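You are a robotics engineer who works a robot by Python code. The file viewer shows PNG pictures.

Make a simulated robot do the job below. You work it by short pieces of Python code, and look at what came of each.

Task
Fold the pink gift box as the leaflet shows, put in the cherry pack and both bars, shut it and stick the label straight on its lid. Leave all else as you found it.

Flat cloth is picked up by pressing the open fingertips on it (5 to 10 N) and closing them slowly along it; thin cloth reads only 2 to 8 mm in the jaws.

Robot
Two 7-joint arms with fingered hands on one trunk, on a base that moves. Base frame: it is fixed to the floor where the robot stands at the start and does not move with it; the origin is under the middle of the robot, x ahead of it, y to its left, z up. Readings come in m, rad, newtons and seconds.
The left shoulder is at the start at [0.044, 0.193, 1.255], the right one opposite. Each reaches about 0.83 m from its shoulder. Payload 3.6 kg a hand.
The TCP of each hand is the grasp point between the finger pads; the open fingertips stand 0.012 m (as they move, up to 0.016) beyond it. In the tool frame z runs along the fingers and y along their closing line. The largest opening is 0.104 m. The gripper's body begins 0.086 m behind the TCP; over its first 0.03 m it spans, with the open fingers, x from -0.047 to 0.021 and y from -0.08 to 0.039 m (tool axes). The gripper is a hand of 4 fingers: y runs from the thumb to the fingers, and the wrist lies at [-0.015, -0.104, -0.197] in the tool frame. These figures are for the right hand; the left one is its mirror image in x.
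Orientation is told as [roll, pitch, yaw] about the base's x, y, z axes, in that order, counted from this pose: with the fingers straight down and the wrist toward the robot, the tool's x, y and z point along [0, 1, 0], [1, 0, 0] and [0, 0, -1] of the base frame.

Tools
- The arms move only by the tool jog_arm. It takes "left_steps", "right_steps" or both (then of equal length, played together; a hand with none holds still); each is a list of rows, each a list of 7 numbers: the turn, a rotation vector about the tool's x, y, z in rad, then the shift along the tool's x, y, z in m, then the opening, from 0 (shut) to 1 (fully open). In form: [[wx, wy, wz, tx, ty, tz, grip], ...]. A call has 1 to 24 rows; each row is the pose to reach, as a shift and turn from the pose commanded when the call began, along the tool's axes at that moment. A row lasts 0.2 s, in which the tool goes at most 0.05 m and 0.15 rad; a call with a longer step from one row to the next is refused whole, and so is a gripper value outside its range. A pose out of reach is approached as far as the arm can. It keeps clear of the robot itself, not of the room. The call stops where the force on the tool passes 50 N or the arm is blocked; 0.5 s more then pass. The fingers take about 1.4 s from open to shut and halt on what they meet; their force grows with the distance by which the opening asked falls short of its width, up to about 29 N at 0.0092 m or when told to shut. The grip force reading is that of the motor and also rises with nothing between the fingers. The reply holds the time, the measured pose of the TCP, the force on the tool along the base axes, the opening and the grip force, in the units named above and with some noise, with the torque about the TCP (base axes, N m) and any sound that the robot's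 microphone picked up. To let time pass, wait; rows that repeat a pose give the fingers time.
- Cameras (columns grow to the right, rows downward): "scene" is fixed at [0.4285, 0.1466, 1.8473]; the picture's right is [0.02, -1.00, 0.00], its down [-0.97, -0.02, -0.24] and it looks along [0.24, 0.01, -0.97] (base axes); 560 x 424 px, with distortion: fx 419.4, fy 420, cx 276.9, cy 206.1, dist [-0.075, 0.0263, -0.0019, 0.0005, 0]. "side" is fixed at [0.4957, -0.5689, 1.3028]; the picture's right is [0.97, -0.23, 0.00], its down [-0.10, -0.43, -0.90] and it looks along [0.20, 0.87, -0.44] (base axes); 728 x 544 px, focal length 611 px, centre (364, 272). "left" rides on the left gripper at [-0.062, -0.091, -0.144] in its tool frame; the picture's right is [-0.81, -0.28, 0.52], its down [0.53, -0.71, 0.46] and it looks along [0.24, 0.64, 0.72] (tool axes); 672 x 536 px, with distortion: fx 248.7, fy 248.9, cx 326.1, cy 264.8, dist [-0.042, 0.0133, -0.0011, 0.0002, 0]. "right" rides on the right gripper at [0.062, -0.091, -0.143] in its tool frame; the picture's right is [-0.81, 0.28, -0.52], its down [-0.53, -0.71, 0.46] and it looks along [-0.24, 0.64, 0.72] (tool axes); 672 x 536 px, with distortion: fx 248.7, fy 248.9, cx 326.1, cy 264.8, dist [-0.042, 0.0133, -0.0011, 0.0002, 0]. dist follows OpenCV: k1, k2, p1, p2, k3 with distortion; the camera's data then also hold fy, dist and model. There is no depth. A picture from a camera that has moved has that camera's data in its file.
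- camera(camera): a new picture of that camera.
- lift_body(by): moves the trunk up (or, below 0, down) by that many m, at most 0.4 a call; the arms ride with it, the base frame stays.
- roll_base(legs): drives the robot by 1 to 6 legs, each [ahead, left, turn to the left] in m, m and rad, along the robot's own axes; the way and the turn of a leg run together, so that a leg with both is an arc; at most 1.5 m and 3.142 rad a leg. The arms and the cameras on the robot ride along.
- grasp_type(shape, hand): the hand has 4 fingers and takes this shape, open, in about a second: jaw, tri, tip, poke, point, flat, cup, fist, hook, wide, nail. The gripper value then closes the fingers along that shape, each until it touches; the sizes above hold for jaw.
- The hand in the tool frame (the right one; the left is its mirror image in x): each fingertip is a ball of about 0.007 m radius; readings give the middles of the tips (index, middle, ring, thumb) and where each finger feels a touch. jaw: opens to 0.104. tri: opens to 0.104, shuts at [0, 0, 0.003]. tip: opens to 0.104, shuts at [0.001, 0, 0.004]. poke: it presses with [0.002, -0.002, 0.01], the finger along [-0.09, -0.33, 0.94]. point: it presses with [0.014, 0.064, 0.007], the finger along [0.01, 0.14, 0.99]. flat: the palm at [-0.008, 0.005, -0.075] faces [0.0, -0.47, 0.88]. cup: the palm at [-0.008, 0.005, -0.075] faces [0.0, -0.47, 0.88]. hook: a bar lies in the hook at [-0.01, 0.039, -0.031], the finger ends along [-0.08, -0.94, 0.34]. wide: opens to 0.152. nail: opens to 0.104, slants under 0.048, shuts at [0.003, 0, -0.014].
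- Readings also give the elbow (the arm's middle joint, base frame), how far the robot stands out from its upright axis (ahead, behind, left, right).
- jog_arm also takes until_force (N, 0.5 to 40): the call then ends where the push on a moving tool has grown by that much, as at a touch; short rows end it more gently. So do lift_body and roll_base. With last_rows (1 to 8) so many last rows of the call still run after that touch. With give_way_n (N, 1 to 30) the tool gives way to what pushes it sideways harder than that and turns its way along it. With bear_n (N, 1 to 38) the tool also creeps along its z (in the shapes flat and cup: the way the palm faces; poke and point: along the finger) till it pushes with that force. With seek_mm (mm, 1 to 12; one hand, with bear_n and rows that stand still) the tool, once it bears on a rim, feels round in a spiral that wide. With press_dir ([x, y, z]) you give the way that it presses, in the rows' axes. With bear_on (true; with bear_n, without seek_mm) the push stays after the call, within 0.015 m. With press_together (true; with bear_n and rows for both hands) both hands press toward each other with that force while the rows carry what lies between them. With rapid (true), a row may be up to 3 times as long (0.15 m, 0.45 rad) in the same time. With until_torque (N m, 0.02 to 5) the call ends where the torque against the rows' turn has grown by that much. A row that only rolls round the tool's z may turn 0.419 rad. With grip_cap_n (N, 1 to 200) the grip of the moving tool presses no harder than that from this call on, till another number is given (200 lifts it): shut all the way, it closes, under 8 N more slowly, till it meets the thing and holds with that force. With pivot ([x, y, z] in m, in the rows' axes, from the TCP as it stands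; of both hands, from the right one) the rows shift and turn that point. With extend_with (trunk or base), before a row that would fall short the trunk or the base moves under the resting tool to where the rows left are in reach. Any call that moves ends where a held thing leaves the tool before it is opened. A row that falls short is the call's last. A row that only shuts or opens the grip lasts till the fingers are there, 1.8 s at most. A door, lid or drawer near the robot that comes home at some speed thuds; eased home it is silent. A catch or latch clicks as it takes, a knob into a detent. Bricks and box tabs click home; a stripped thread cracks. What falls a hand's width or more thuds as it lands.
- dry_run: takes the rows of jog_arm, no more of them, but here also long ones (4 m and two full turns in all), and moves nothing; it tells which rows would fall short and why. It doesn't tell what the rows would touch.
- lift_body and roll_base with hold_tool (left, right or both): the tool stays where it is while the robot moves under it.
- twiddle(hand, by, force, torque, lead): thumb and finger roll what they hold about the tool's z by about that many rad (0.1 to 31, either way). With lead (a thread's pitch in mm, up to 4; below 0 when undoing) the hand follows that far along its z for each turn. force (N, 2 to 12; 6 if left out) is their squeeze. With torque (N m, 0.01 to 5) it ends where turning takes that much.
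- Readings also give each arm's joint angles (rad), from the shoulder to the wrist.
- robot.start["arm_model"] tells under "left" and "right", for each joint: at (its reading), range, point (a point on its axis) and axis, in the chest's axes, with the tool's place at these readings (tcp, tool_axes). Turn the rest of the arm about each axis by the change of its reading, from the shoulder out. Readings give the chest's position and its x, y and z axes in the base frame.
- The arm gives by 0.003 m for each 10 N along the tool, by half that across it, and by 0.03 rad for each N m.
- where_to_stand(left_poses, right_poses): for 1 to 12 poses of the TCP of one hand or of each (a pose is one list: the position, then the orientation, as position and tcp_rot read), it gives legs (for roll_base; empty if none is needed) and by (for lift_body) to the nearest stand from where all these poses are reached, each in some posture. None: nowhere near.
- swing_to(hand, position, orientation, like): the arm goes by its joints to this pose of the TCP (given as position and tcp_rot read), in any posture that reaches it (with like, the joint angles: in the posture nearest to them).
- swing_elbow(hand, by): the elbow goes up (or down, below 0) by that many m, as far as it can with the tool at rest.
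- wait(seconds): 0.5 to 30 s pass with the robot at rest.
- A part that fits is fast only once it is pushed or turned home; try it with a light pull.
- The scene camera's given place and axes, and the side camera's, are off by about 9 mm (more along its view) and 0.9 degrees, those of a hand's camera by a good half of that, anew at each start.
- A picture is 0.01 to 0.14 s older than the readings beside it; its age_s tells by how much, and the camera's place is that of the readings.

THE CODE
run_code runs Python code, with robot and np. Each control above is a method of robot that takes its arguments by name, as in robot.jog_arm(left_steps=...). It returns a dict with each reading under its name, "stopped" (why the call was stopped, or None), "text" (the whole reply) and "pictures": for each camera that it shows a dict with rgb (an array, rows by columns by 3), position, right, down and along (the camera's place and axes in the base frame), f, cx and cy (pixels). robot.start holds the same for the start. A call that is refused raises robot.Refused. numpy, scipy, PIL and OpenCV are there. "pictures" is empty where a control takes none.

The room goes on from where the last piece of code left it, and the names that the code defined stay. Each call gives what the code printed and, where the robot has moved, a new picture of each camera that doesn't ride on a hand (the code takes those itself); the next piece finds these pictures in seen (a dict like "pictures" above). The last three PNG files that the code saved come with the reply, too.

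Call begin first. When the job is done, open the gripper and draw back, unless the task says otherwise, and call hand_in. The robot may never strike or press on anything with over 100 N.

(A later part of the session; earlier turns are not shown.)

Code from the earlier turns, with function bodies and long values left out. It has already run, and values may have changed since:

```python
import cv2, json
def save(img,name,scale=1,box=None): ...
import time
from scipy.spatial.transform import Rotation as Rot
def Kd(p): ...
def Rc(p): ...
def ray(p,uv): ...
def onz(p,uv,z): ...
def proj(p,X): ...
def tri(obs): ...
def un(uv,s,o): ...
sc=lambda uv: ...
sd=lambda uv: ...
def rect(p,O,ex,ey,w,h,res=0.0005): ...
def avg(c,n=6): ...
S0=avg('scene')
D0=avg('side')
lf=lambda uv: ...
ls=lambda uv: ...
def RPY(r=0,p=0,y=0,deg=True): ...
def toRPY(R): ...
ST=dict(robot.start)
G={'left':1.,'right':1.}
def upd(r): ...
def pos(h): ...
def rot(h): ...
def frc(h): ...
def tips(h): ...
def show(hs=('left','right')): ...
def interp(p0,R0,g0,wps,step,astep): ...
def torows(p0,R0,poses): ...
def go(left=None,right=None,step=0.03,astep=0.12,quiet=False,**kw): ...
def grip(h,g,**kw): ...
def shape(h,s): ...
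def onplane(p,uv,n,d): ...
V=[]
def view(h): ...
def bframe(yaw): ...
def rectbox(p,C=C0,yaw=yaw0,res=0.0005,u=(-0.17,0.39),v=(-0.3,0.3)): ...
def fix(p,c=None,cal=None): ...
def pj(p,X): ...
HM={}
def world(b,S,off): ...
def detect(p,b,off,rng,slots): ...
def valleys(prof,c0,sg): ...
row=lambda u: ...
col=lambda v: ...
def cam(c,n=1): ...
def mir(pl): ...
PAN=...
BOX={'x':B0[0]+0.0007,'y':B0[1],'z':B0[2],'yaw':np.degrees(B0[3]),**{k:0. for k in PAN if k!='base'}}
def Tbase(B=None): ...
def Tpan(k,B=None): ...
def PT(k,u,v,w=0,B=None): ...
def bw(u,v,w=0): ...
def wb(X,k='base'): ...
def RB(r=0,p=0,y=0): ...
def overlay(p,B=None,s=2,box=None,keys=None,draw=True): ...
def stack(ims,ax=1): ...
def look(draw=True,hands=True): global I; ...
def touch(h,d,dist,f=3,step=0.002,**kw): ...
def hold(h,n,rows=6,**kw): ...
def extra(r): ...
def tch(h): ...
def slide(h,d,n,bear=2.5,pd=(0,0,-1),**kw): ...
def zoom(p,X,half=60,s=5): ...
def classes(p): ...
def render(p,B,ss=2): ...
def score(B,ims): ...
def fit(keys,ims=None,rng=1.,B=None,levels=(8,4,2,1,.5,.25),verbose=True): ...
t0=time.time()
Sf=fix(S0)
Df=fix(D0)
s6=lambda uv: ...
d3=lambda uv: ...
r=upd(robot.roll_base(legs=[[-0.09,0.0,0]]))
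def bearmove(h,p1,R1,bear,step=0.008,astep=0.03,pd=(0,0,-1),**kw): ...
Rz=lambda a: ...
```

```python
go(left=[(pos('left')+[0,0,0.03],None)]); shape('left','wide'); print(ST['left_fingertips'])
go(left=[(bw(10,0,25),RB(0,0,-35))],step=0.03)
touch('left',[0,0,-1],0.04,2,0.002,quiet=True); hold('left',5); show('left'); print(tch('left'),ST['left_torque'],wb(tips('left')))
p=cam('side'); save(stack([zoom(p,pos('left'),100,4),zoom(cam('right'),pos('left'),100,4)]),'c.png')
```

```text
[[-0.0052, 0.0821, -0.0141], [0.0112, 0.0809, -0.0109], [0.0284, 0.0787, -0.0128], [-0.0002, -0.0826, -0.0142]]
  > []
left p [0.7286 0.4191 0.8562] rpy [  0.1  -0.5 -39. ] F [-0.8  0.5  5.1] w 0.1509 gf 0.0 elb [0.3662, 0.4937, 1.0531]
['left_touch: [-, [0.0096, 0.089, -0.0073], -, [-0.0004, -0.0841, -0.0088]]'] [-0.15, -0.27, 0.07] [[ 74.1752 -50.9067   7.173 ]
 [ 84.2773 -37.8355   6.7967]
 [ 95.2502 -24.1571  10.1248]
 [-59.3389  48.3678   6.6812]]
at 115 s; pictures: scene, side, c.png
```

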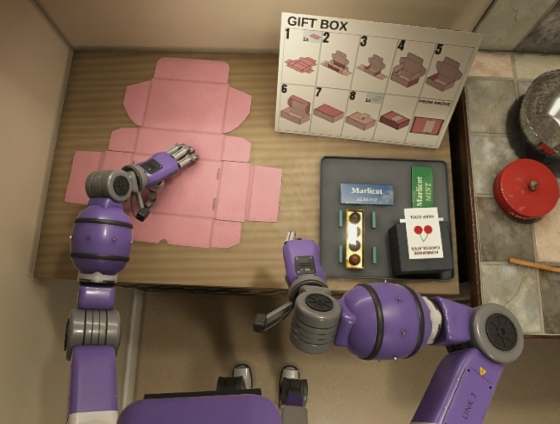

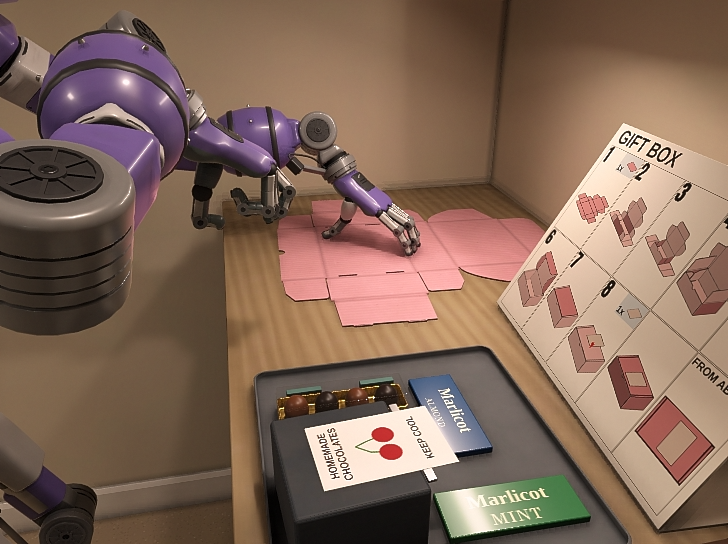

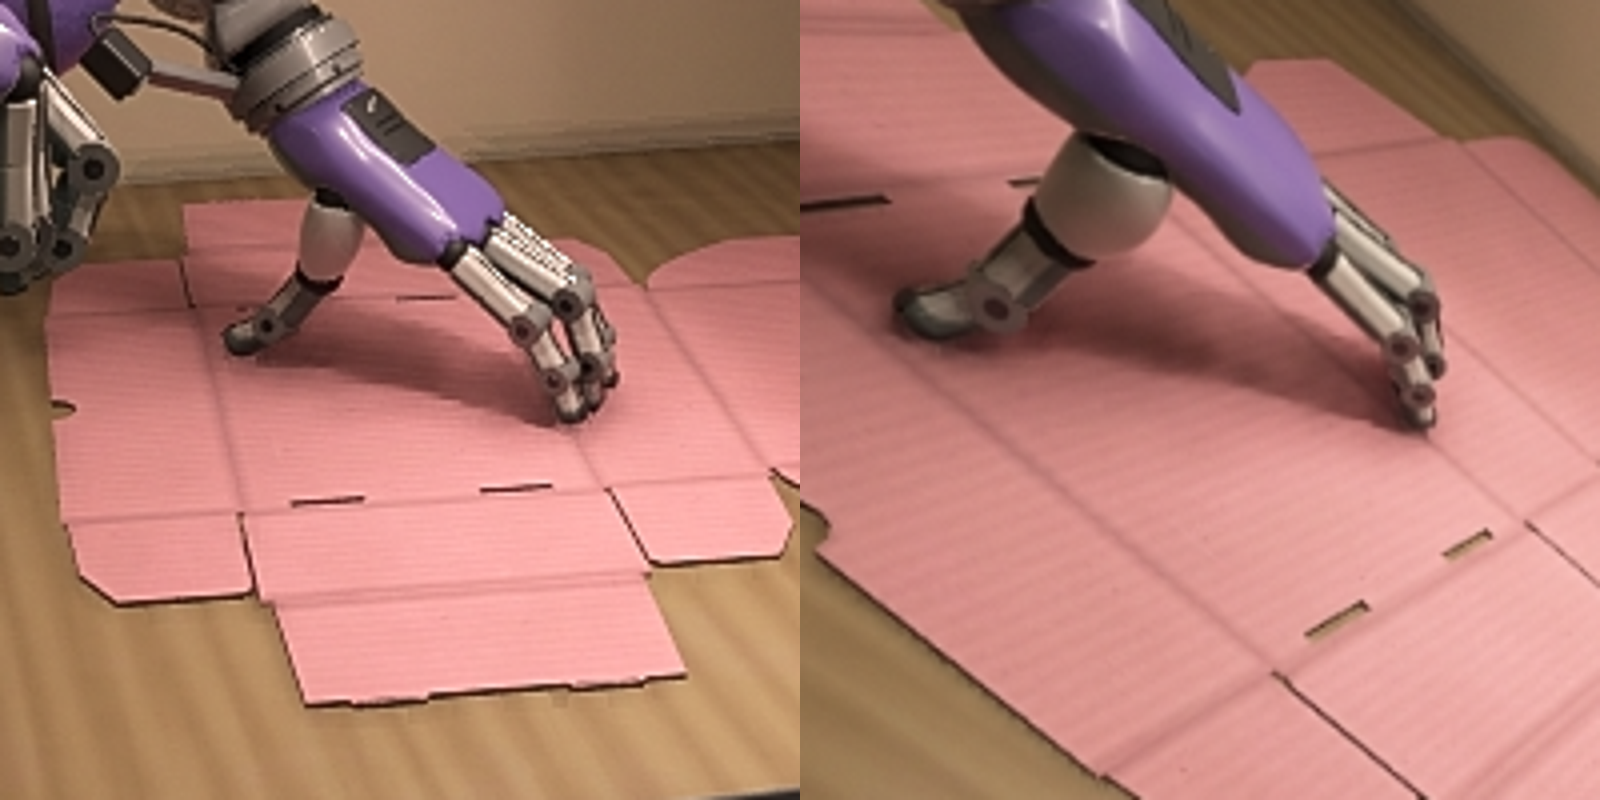

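```python
bearmove('left',pos('left'),RB(0,-1.5,-35),5,astep=0.005); print(tch('left'),frc('left'),ST['left_torque'])
bearmove('left',pos('left')+[-0.05,-0.010,0],Rz(1)@rot('left'),5); show('left'); print(tch('left'))
BOX['x']-=0.03
look(False,False); fit(['x','y','yaw'])
```

```text
['left_touch: [-, [0.0096, 0.0873, -0.0063], -, [-0.0001, -0.0847, -0.0091]]'] [-0.8  0.1  4.6] [0.01, 0.0, 0.07]
left p [0.6816 0.4113 0.8551] rpy [ -0.1  -1.1 -38.4] F [1.4 0.3 5.3] w 0.1516 gf 0.0 elb [0.3204, 0.5159, 1.0267]
['left_touch: [-, [0.0105, 0.0869, -0.006], -, [-0.0013, -0.0837, -0.0087]]']
{'x': 0.7154, 'y': 0.4188, 'yaw': -3.8}
at 118 s; pictures: scene, side, a.png
```

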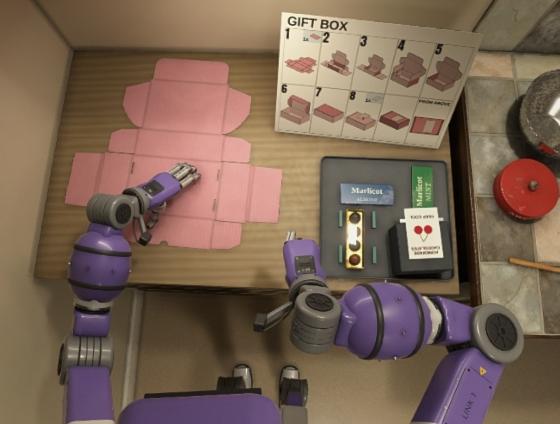

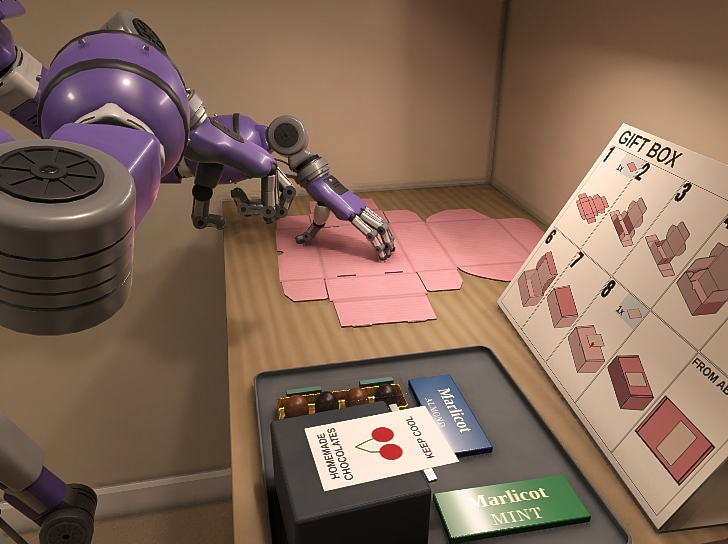

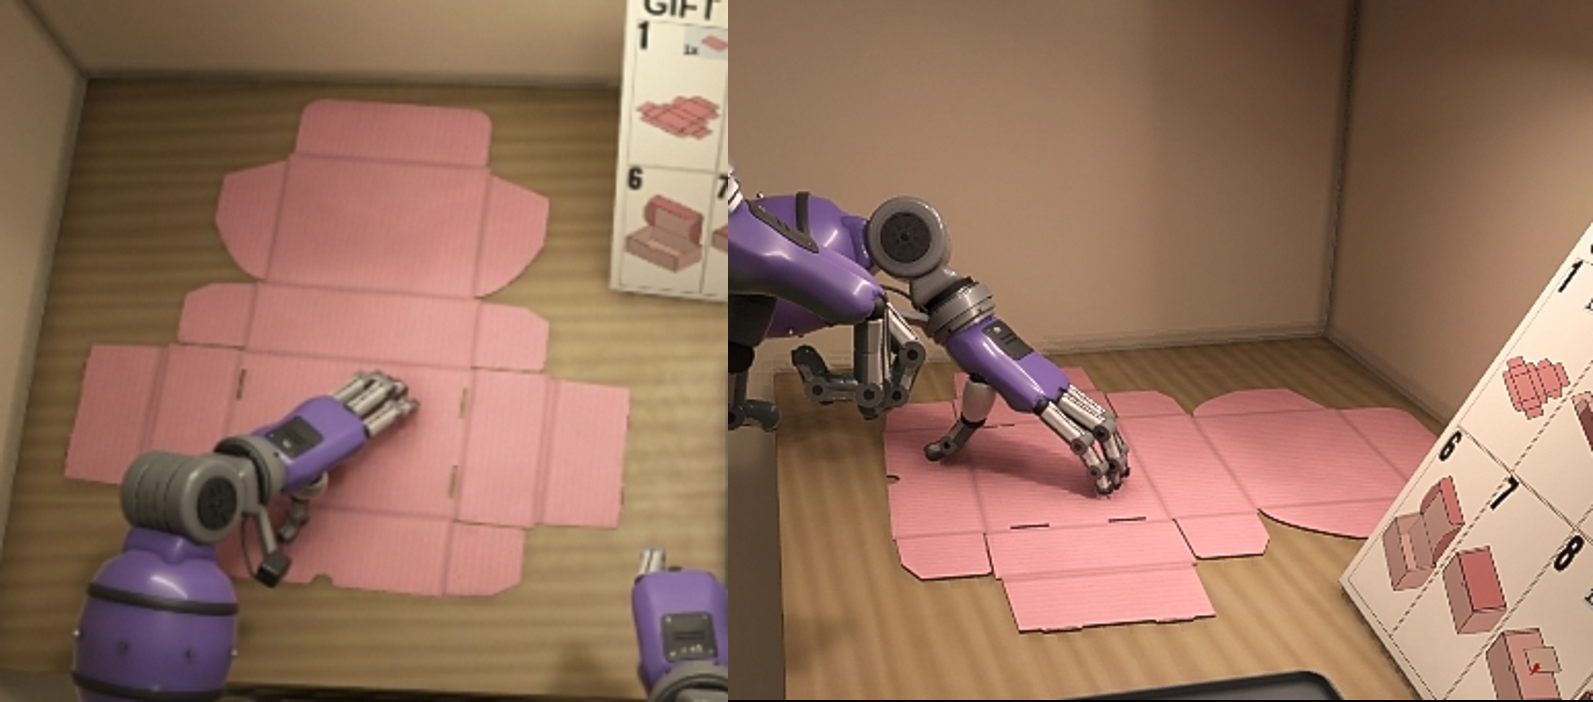

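```python
go(left=[(pos('left')+[0,0,0.07],None)]); shape('left','jaw'); shape('right','jaw'); grip('left',0.4); grip('right',0.4)
r=upd(robot.roll_base(legs=[[0.06,0.0,0]])); print(r['stopped'],ST['robot x, y, heading'])
def tcp_for(h,i,X,R): return np.array(X)-R@np.array(ST[h+'_fingertips'][i])
RL=RB(0,8,0); RR=RB(0,8,0)
go(left=[(tcp_for('left',1,bw(86,215,60),RL),RL)],right=[(tcp_for('right',1,bw(86,-215,90),RR),RR)],step=0.035); show(); print(ST['stands out'])
go(left=[(tcp_for('left',1,bw(86,215,14),RL),RL)],right=[(tcp_for('right',1,bw(86,-215,14),RR),RR)],step=0.02); show()
for h in('left','right'):
    touch(h,[0,0,-1],0.012,2,0.001,quiet=True); print(wb(tips(h)).round(1).tolist(),frc(h))
look()
```

```text
None [0.1698, 0.1863, -0.002]
left p [0.7865 0.6191 0.9318] rpy [-0.2  8.1 -3.9] F [ 1.4  0.  -0.7] w 0.0388 gf 0.0 elb [0.4373, 0.5529, 1.115]
right p [0.7598 0.2106 0.9608] rpy [-0.3  7.9 -3.8] F [1.1 0.4 0.1] w 0.0419 gf 0.0 elb [0.5074, -0.0284, 1.1522]
[0.685, 0.26, 0.502, 0.291]
left p [0.787  0.619  0.8868] rpy [ 0.   7.7 -3.8] F [0.  0.3 0.1] w 0.0388 gf 0.0 elb [0.439, 0.5428, 1.1109]
right p [0.761  0.2123 0.8878] rpy [ 0.2  7.8 -3.6] F [ 0.1 -0.1  0.6] w 0.0419 gf 0.0 elb [0.4947, -0.0186, 1.1214]
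[[86.1, 198.9, 5.3], [86.2, 215.7, 5.1], [87.6, 231.6, 8.5], [29.0, 204.7, 12.1]] [0.5 0.4 1.7]
[[83.8, -196.5, 5.3], [84.6, -213.9, 5.4], [85.2, -230.1, 10.1], [28.1, -202.6, 14.4]] [0.2 0.3 0.9]
at 135 s; pictures: scene, side, a.png, b.png
```

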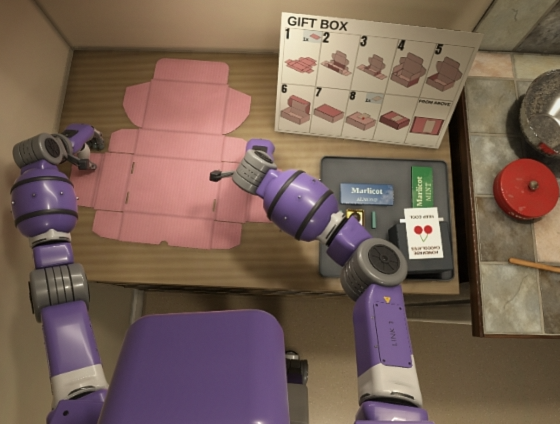

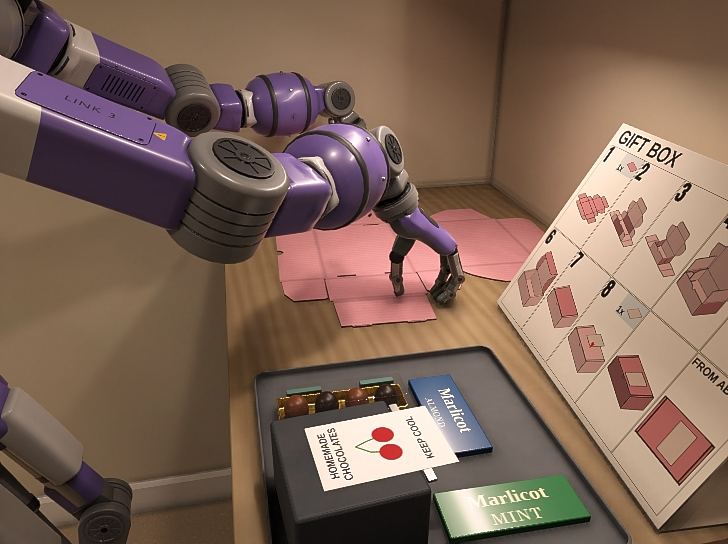

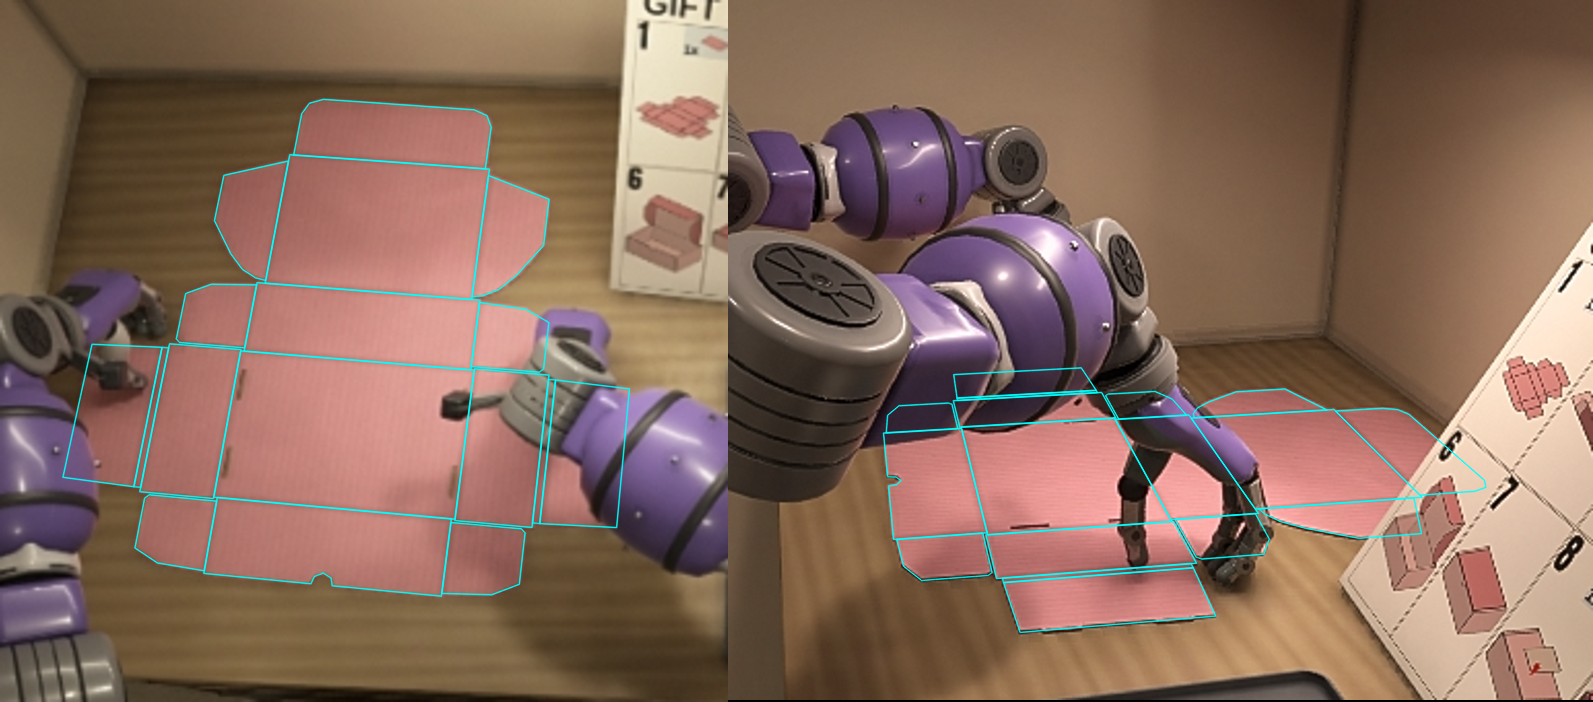

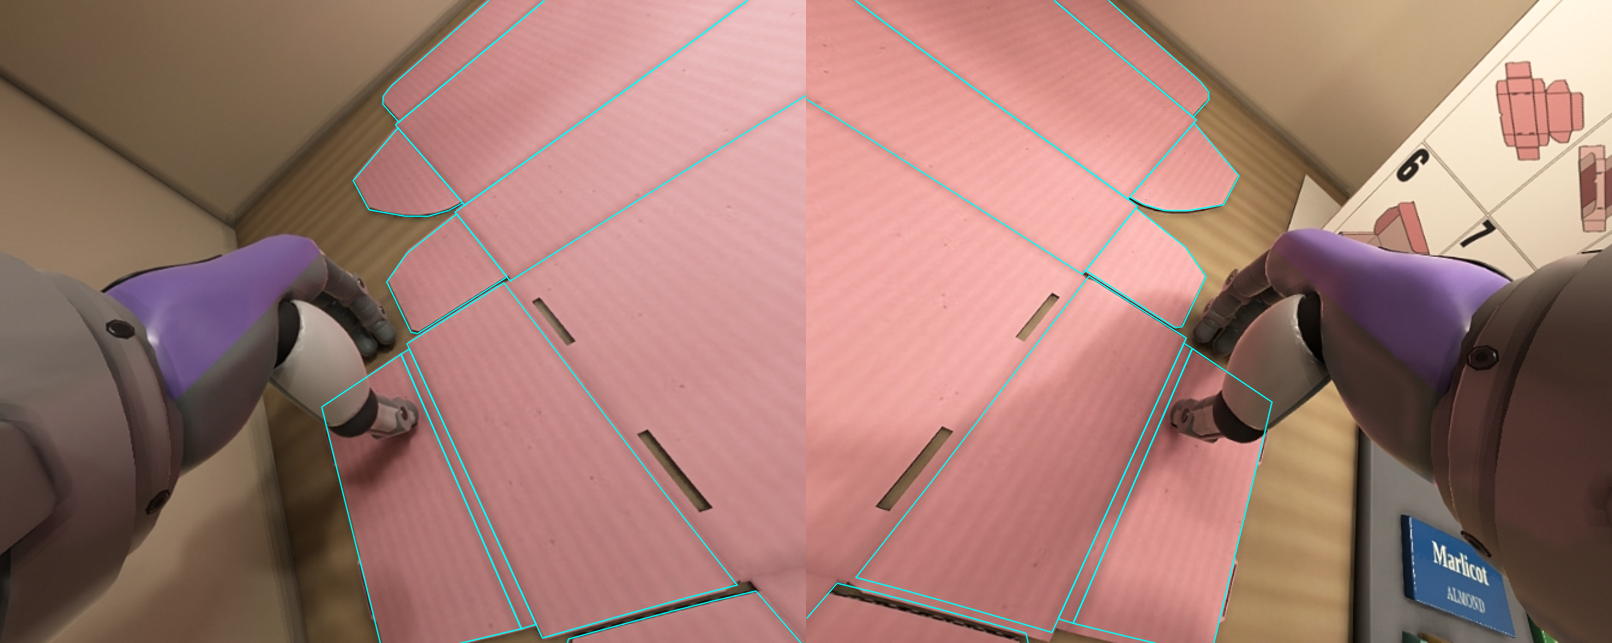

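```python
zl,zr=pos('left')[2],pos('right')[2]
def pullto(x,y,yaw,step=0.008):
    Bn=dict(BOX,x=x,y=y,yaw=yaw); W={}
    for h,s,z in(('left',1,zl),('right',-1,zr)):
        R=Rz(yaw)@RPY(0,8,0); p=tcp_for(h,1,PT('base',76,213*s,5,Bn),R); p[2]=z; W[h]=[(p,R)]
    go(**W,step=step); BOX.update(x=x,y=y,yaw=yaw); show()
pullto(0.67,0.41,-2.5); look(False); fit(['x','y','yaw'],list(I.values()),levels=(4,2,1,.5))
print([wb(tips(h))[1] for h in('left','right')])
```

```text
left p [0.7275 0.6105 0.8765] rpy [ 0.2  8.1 -2.3] F [0.1 0.1 3.3] w 0.0425 gf 0.0 elb [0.3713, 0.5716, 1.0633]
right p [0.71   0.2057 0.877 ] rpy [ 0.3  8.3 -2.6] F [1.2 0.4 1.5] w 0.0423 gf 0.0 elb [0.4861, -0.0553, 1.1065]
{'x': 0.671, 'y': 0.414, 'yaw': -2.8}
[array([ 74.2732, 211.3828,   5.3444]), array([  76.759 , -216.9421,    4.9002])]
at 137 s; pictures: scene, side, a.png, b.png
```

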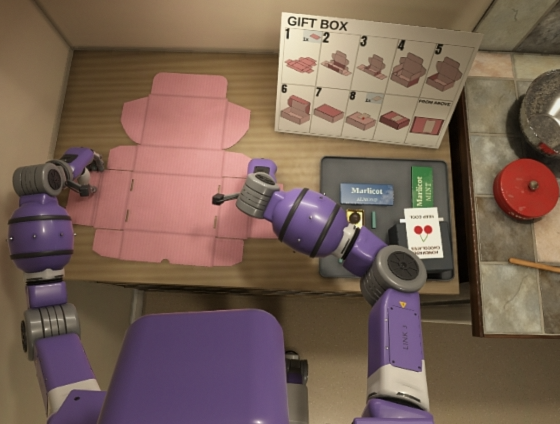

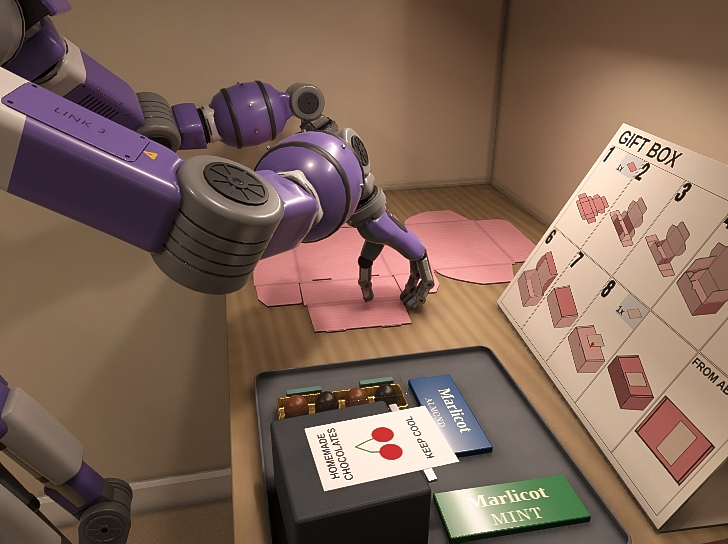

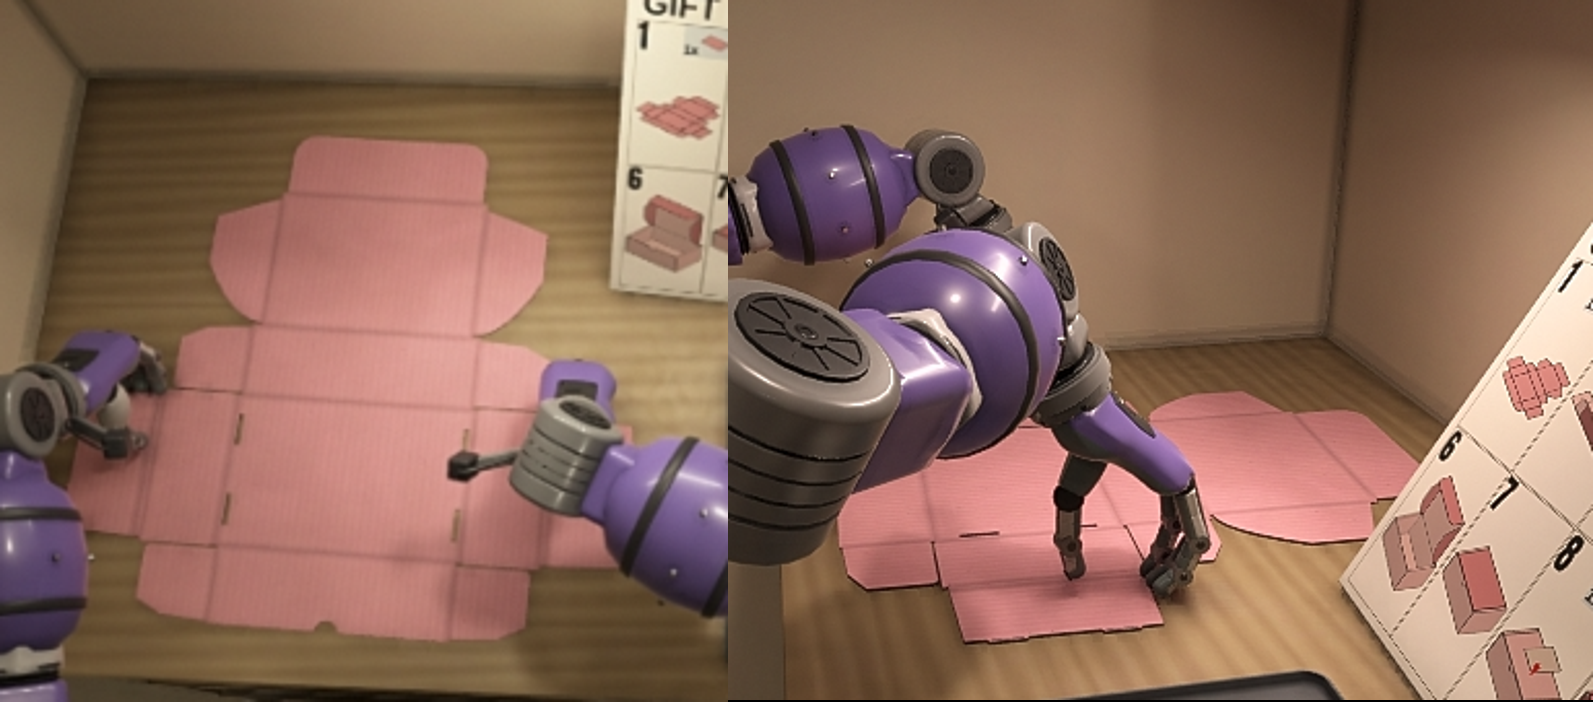

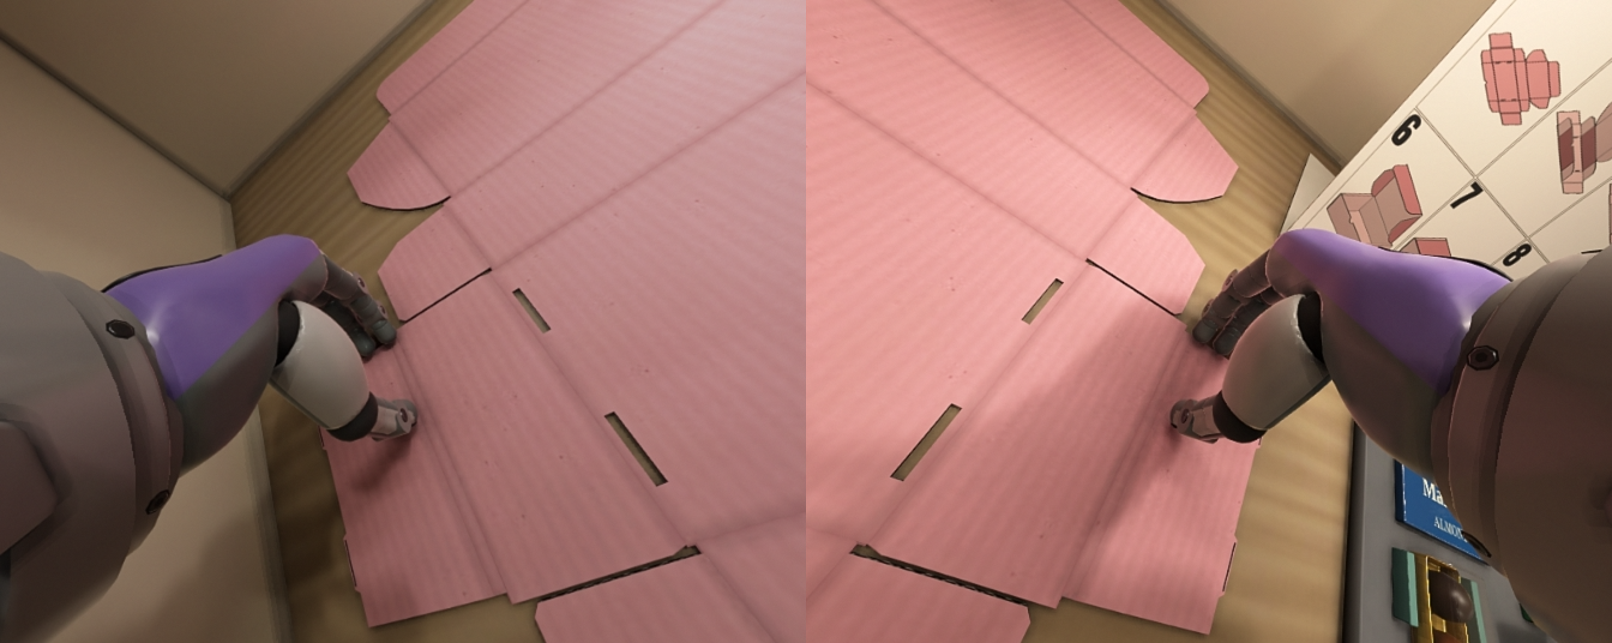

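```python
pullto(0.62,0.400,-1.5)
r=upd(robot.roll_base(legs=[[-0.10,0.0,0]],hold_tool='both')); print(r['stopped'],extra(r),ST['robot x, y, heading']); show()
pullto(0.535,0.380,-0.7); look(False); fit(['x','y','yaw'],list(I.values()),levels=(4,2,1,.5))
print([wb(tips(h))[1] for h in('left','right')],ST['stands out'])
```

```text
left p [0.6735 0.5971 0.8769] rpy [ 0.2  8.1 -1.7] F [0.7 0.2 4.9] w 0.042 gf 0.0 elb [0.3133, 0.5893, 1.0453]
right p [0.6623 0.1964 0.8763] rpy [-0.2  7.8 -1.8] F [ 1.  -1.2  3.7] w 0.0425 gf 0.2 elb [0.4725, -0.0782, 1.0951]
None [] [0.0674, 0.1878, 0.005]
left p [0.6731 0.5972 0.8764] rpy [ 0.3  8.1 -1.3] F [0.9 0.2 2.1] w 0.0417 gf 0.0 elb [0.3161, 0.545, 1.0805]
right p [0.6619 0.1967 0.8767] rpy [-0.2  7.9 -1.8] F [-0.2 -1.2  1.9] w 0.0425 gf 0.1 elb [0.3934, -0.0269, 1.118]
left p [0.5864 0.5834 0.8763] rpy [-0.1  7.8 -0.8] F [0.6 1.1 2.2] w 0.0429 gf 0.0 elb [0.2239, 0.5794, 1.0402]
right p [0.582  0.1759 0.8762] rpy [-0.2  7.9 -0.8] F [ 0.2 -0.4  1.1] w 0.0415 gf 0.1 elb [0.375, -0.0952, 1.1041]
{'x': 0.5375, 'y': 0.386, 'yaw': -0.7}
[array([ 74.0376, 208.4262,   4.9163]), array([  72.9733, -220.602 ,    4.9467])] [0.585, 0.26, 0.471, 0.35]
at 144 s; pictures: scene, side, a.png, b.png
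```

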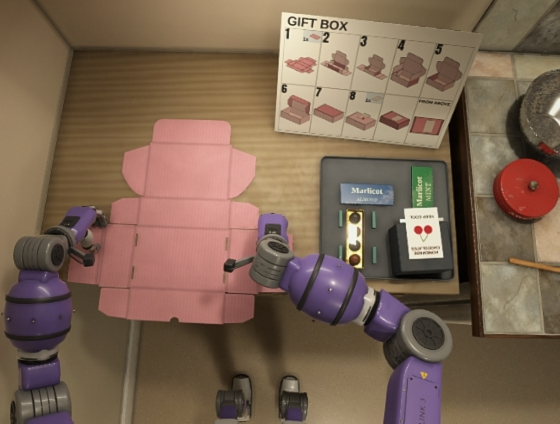

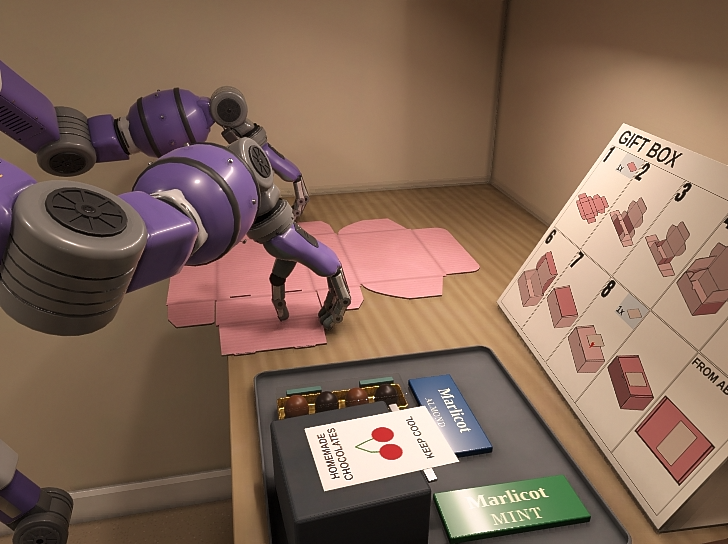

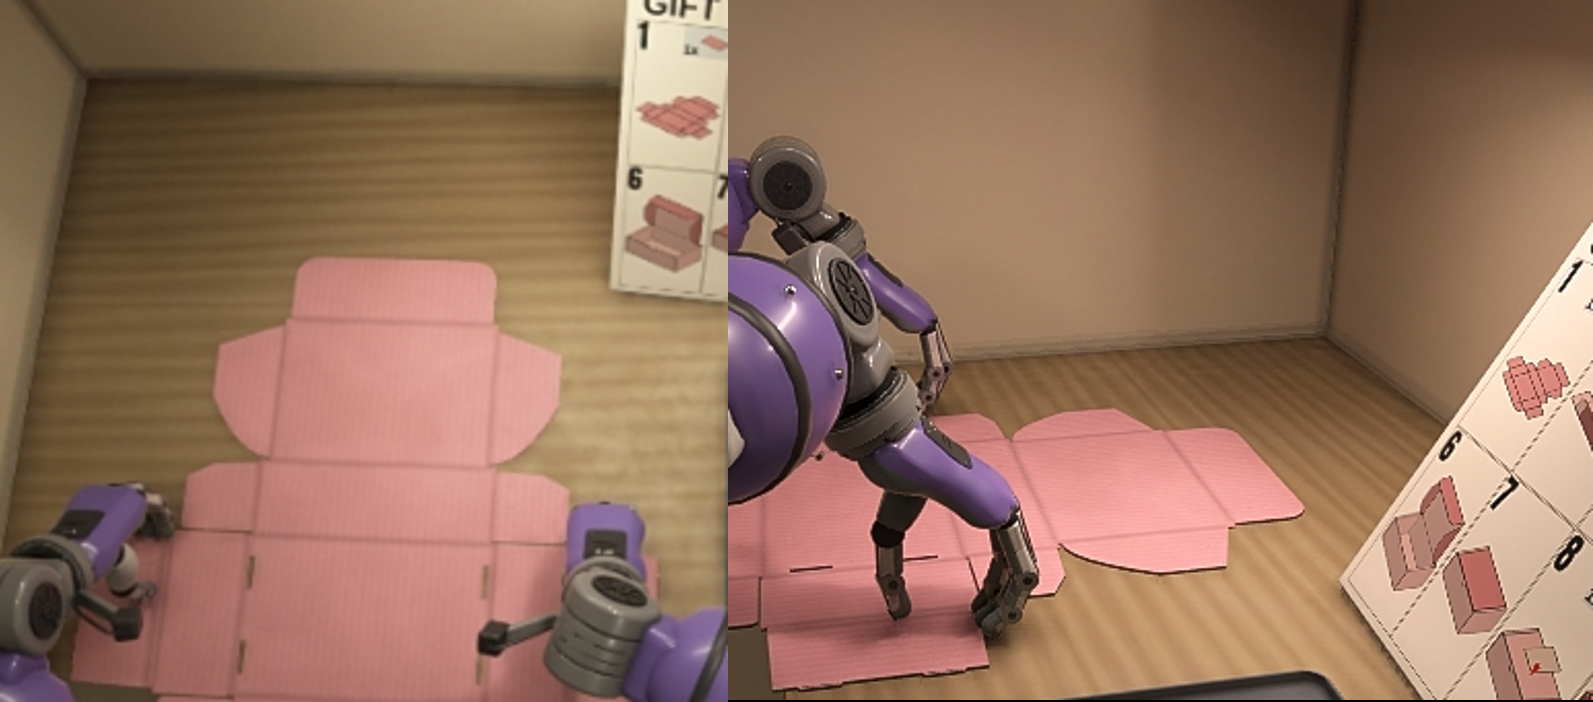

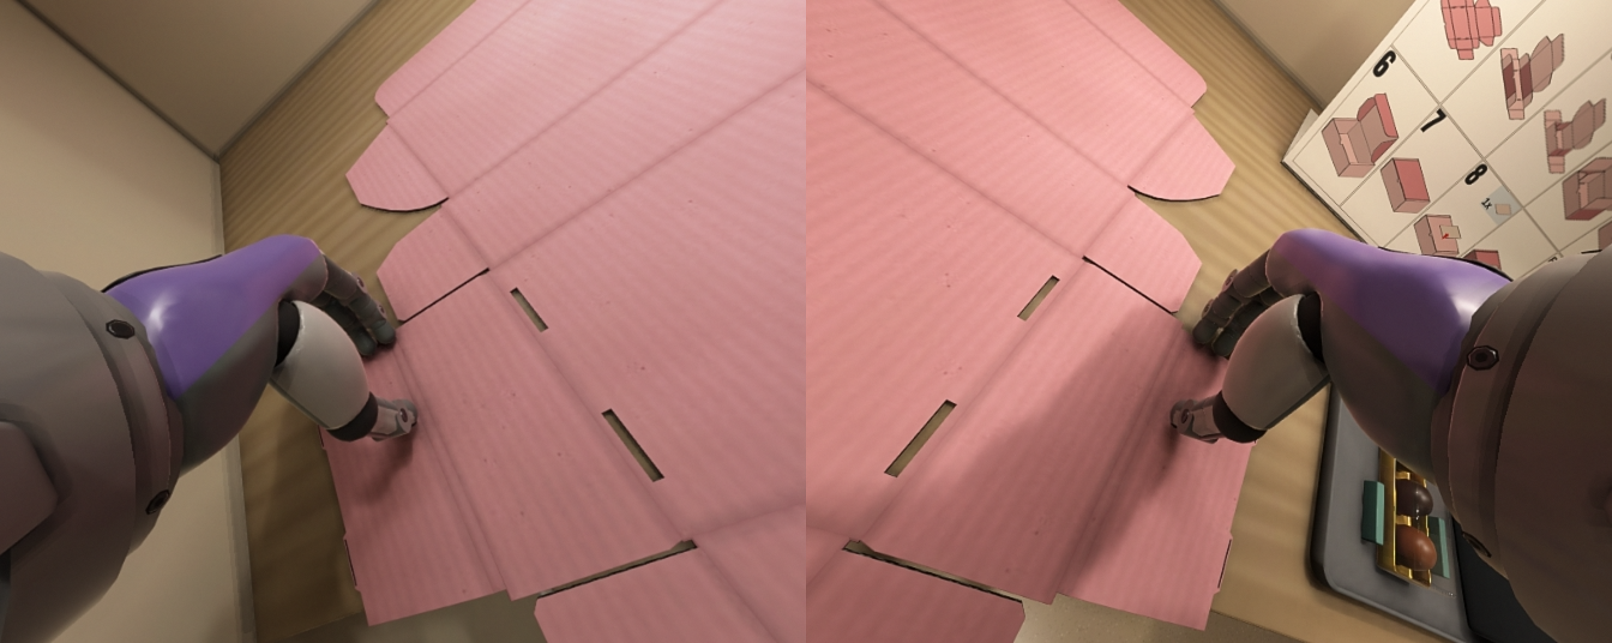

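```python
SCB=(40,70,320,340); SDB=(120,40,540,380)
go(left=[(pos('left')+[0.006,0,0.05],None)],right=[(pos('right')+[0.006,0,0.09],None)],step=0.02)
grip('left',0.65)
go(left=[(bw(35,50,50),RB(0,0,-60))],step=0.03); show('left')
r=upd(robot.roll_base(legs=[[-0.11,0.0,0]],hold_tool='left')); print(r['stopped'],extra(r),ST['robot x, y, heading']); show()
def press(h,u,v,R,n=10,w0=18):
    go(**{h:[(bw(u,v,w0),R)]},step=0.02); touch(h,[0,0,-1],0.02,2,0.001,quiet=True); hold(h,n); print(h,'holds',wb(pos(h)).round(1),frc(h),tch(h))
press('left',35,50,RB(0,-0.7,-60))
shape('right','nail'); grip('right',0.44)
TH=np.array(ST['right_fingertips'][3]); print(TH)
def front_pose(th,rho=63,off=-10,v=-65,pitch=None):
    R=RB(0,np.interp(th,[0,50],[-26,-3]) if pitch is None else pitch,0)
    return (PT('front',-74-rho,v,off,dict(BOX,front=th))-R@TH,R)
p,R=front_pose(0,95,-14)
go(right=[(p+[0,0,0.07],R),(p,R)],step=0.03); show('right'); print(wb(tips('right')))
look()
```

```text
left p [0.574  0.4349 0.9149] rpy [  0.5   0.2 -60.5] F [ 0.  -0.4  0.9] w 0.0644 gf 0.0 elb [0.2547, 0.5676, 1.0427]
None [] [-0.0414, 0.1866, -0.003]
left p [0.575  0.4335 0.9139] rpy [  0.1   0.2 -60.4] F [0.3 0.3 0.1] w 0.0644 gf 0.1 elb [0.2497, 0.5078, 1.1031]
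right p [0.4778 0.1751 0.9664] rpy [-0.1  8.  -0.9] F [0.1 0.5 0.4] w 0.0422 gf 0.1 elb [0.279, -0.0979, 1.1385]
  > []
left holds [35.5 49.4 11.2] [-0.7 -1.1  9.6] ['left_touch: [-, [0.0079, 0.0412, 0.0124], -, [-0.0041, -0.0476, 0.0106]]']
[ 0.0006 -0.0314 -0.0155]
right p [0.4038 0.3225 0.8517] rpy [  0.1 -25.7  -0.9] F [ 0.1  0.1 -1. ] w 0.0453 gf 0.1 elb [0.2386, 0.0276, 1.0485]
[[-111.939   -65.115    13.4533]
 [-156.976   -74.5569   29.0794]
 [-162.6884  -90.2561   34.6414]
 [-167.9284  -64.4622  -11.7901]]
at 162 s; pictures: scene, side, a.png, b.png
```

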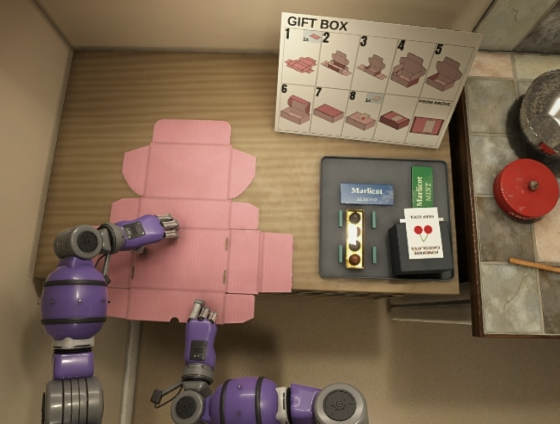

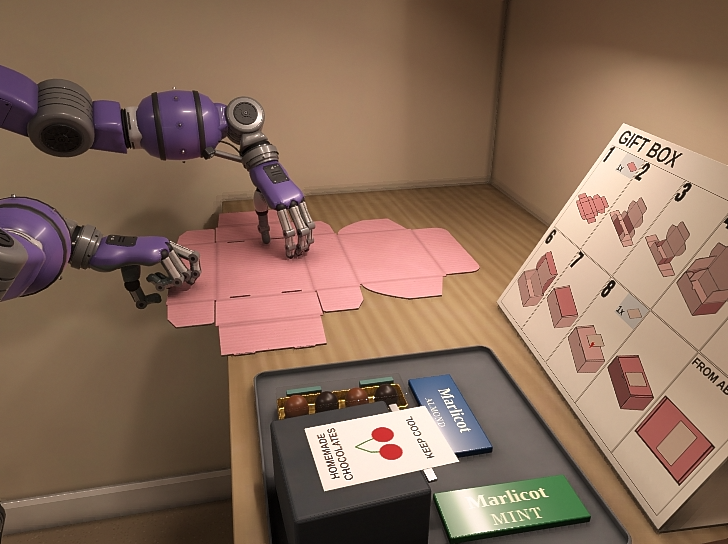

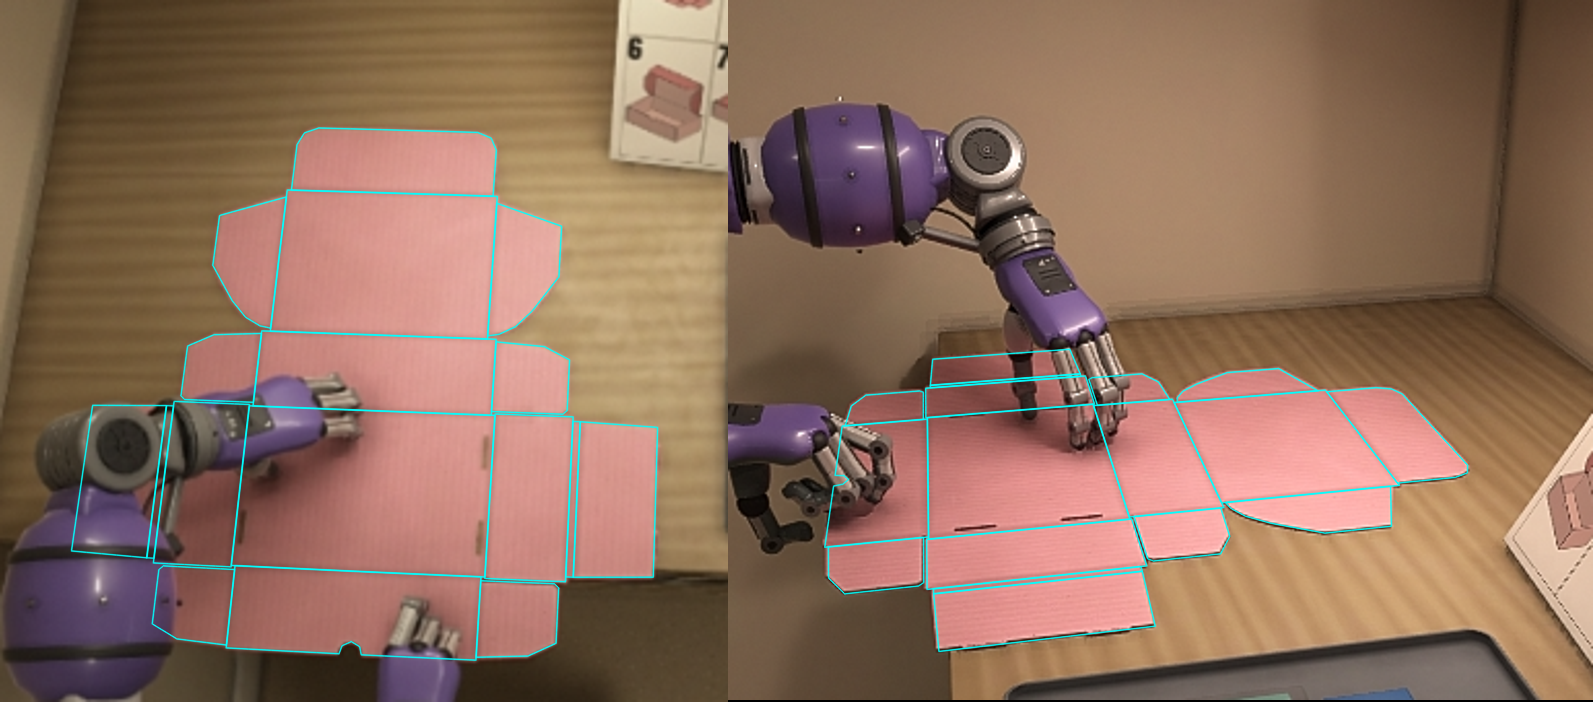

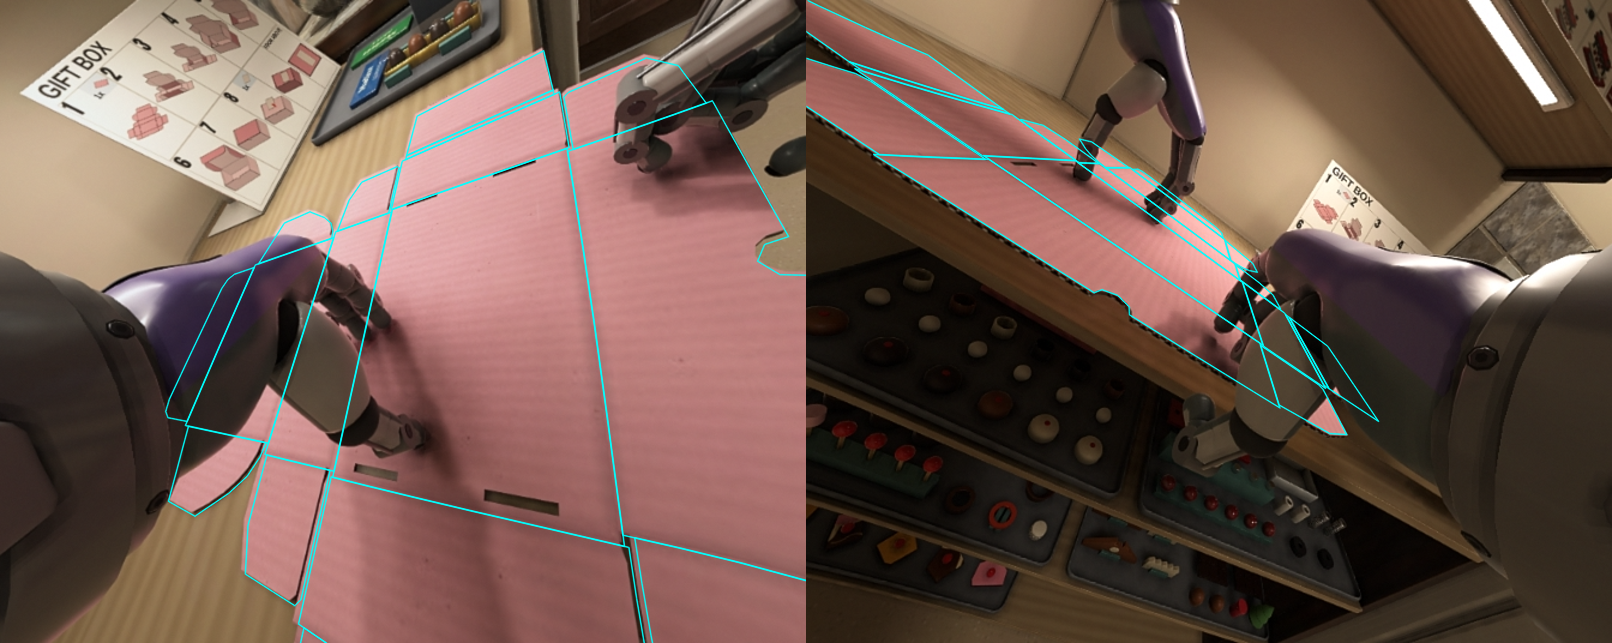

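```python
def mf(h):
    r=upd(robot.wait(seconds=0.5)); return np.array(r.get(h+'_mean force',r[h+'_contact_force']))
go(right=[front_pose(0,62,-14)],step=0.01)
for a0_,a1_ in[(0,15),(15,30),(30,60),(60,95)]:
    go(right=[front_pose(t,62) for t in np.arange(a0_,a1_+1,5)],step=0.01)
    print(a1_,mf('right'),mf('left'),tch('right'))
BOX['front']=95; look(False); fit(['front'],list(I.values())); fit(['x','y','yaw','front'],list(I.values()),levels=(2,1,.5)); a95=stack([overlay(I['scene'],s=2.6,box=SCB),overlay(I['side'],s=2.06,box=SDB)])
go(right=[front_pose(t,62,-12,pitch=-3) for t in np.arange(90,44,-5)],step=0.01); print(tch('right'))
BOX['front']=70; look(False); fit(['front'],list(I.values())); look(); save(a95,'c.png')
```

```text
15 [ 0.13 -0.22 -3.18] [ 0.86 -1.02  9.61] ['right_touch: [-, -, -, [0.0009, -0.0277, -0.0199]]']
30 [-2.47 -1.06 -3.61] [ 1.55 -1.37  9.55] ['right_touch: [-, -, -, [0.0024, -0.028, -0.0195]]']
60 [-4.25 -2.8  -3.03] [ 2.84 -0.48 10.86] ['right_touch: [-, -, -, [0.001, -0.0278, -0.0196]]']
95 [-3.81 -3.96 -2.5 ] [4.95 0.46 9.41] ['right_touch: [-, -, -, [0.002, -0.0257, -0.017]]']
{'front': 98.0}
{'x': 0.5585, 'y': 0.389, 'yaw': 8.9, 'front': 62.5}
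[]
{'front': 41.5}
at 177 s; pictures: scene, side, a.png, b.png, c.png
```

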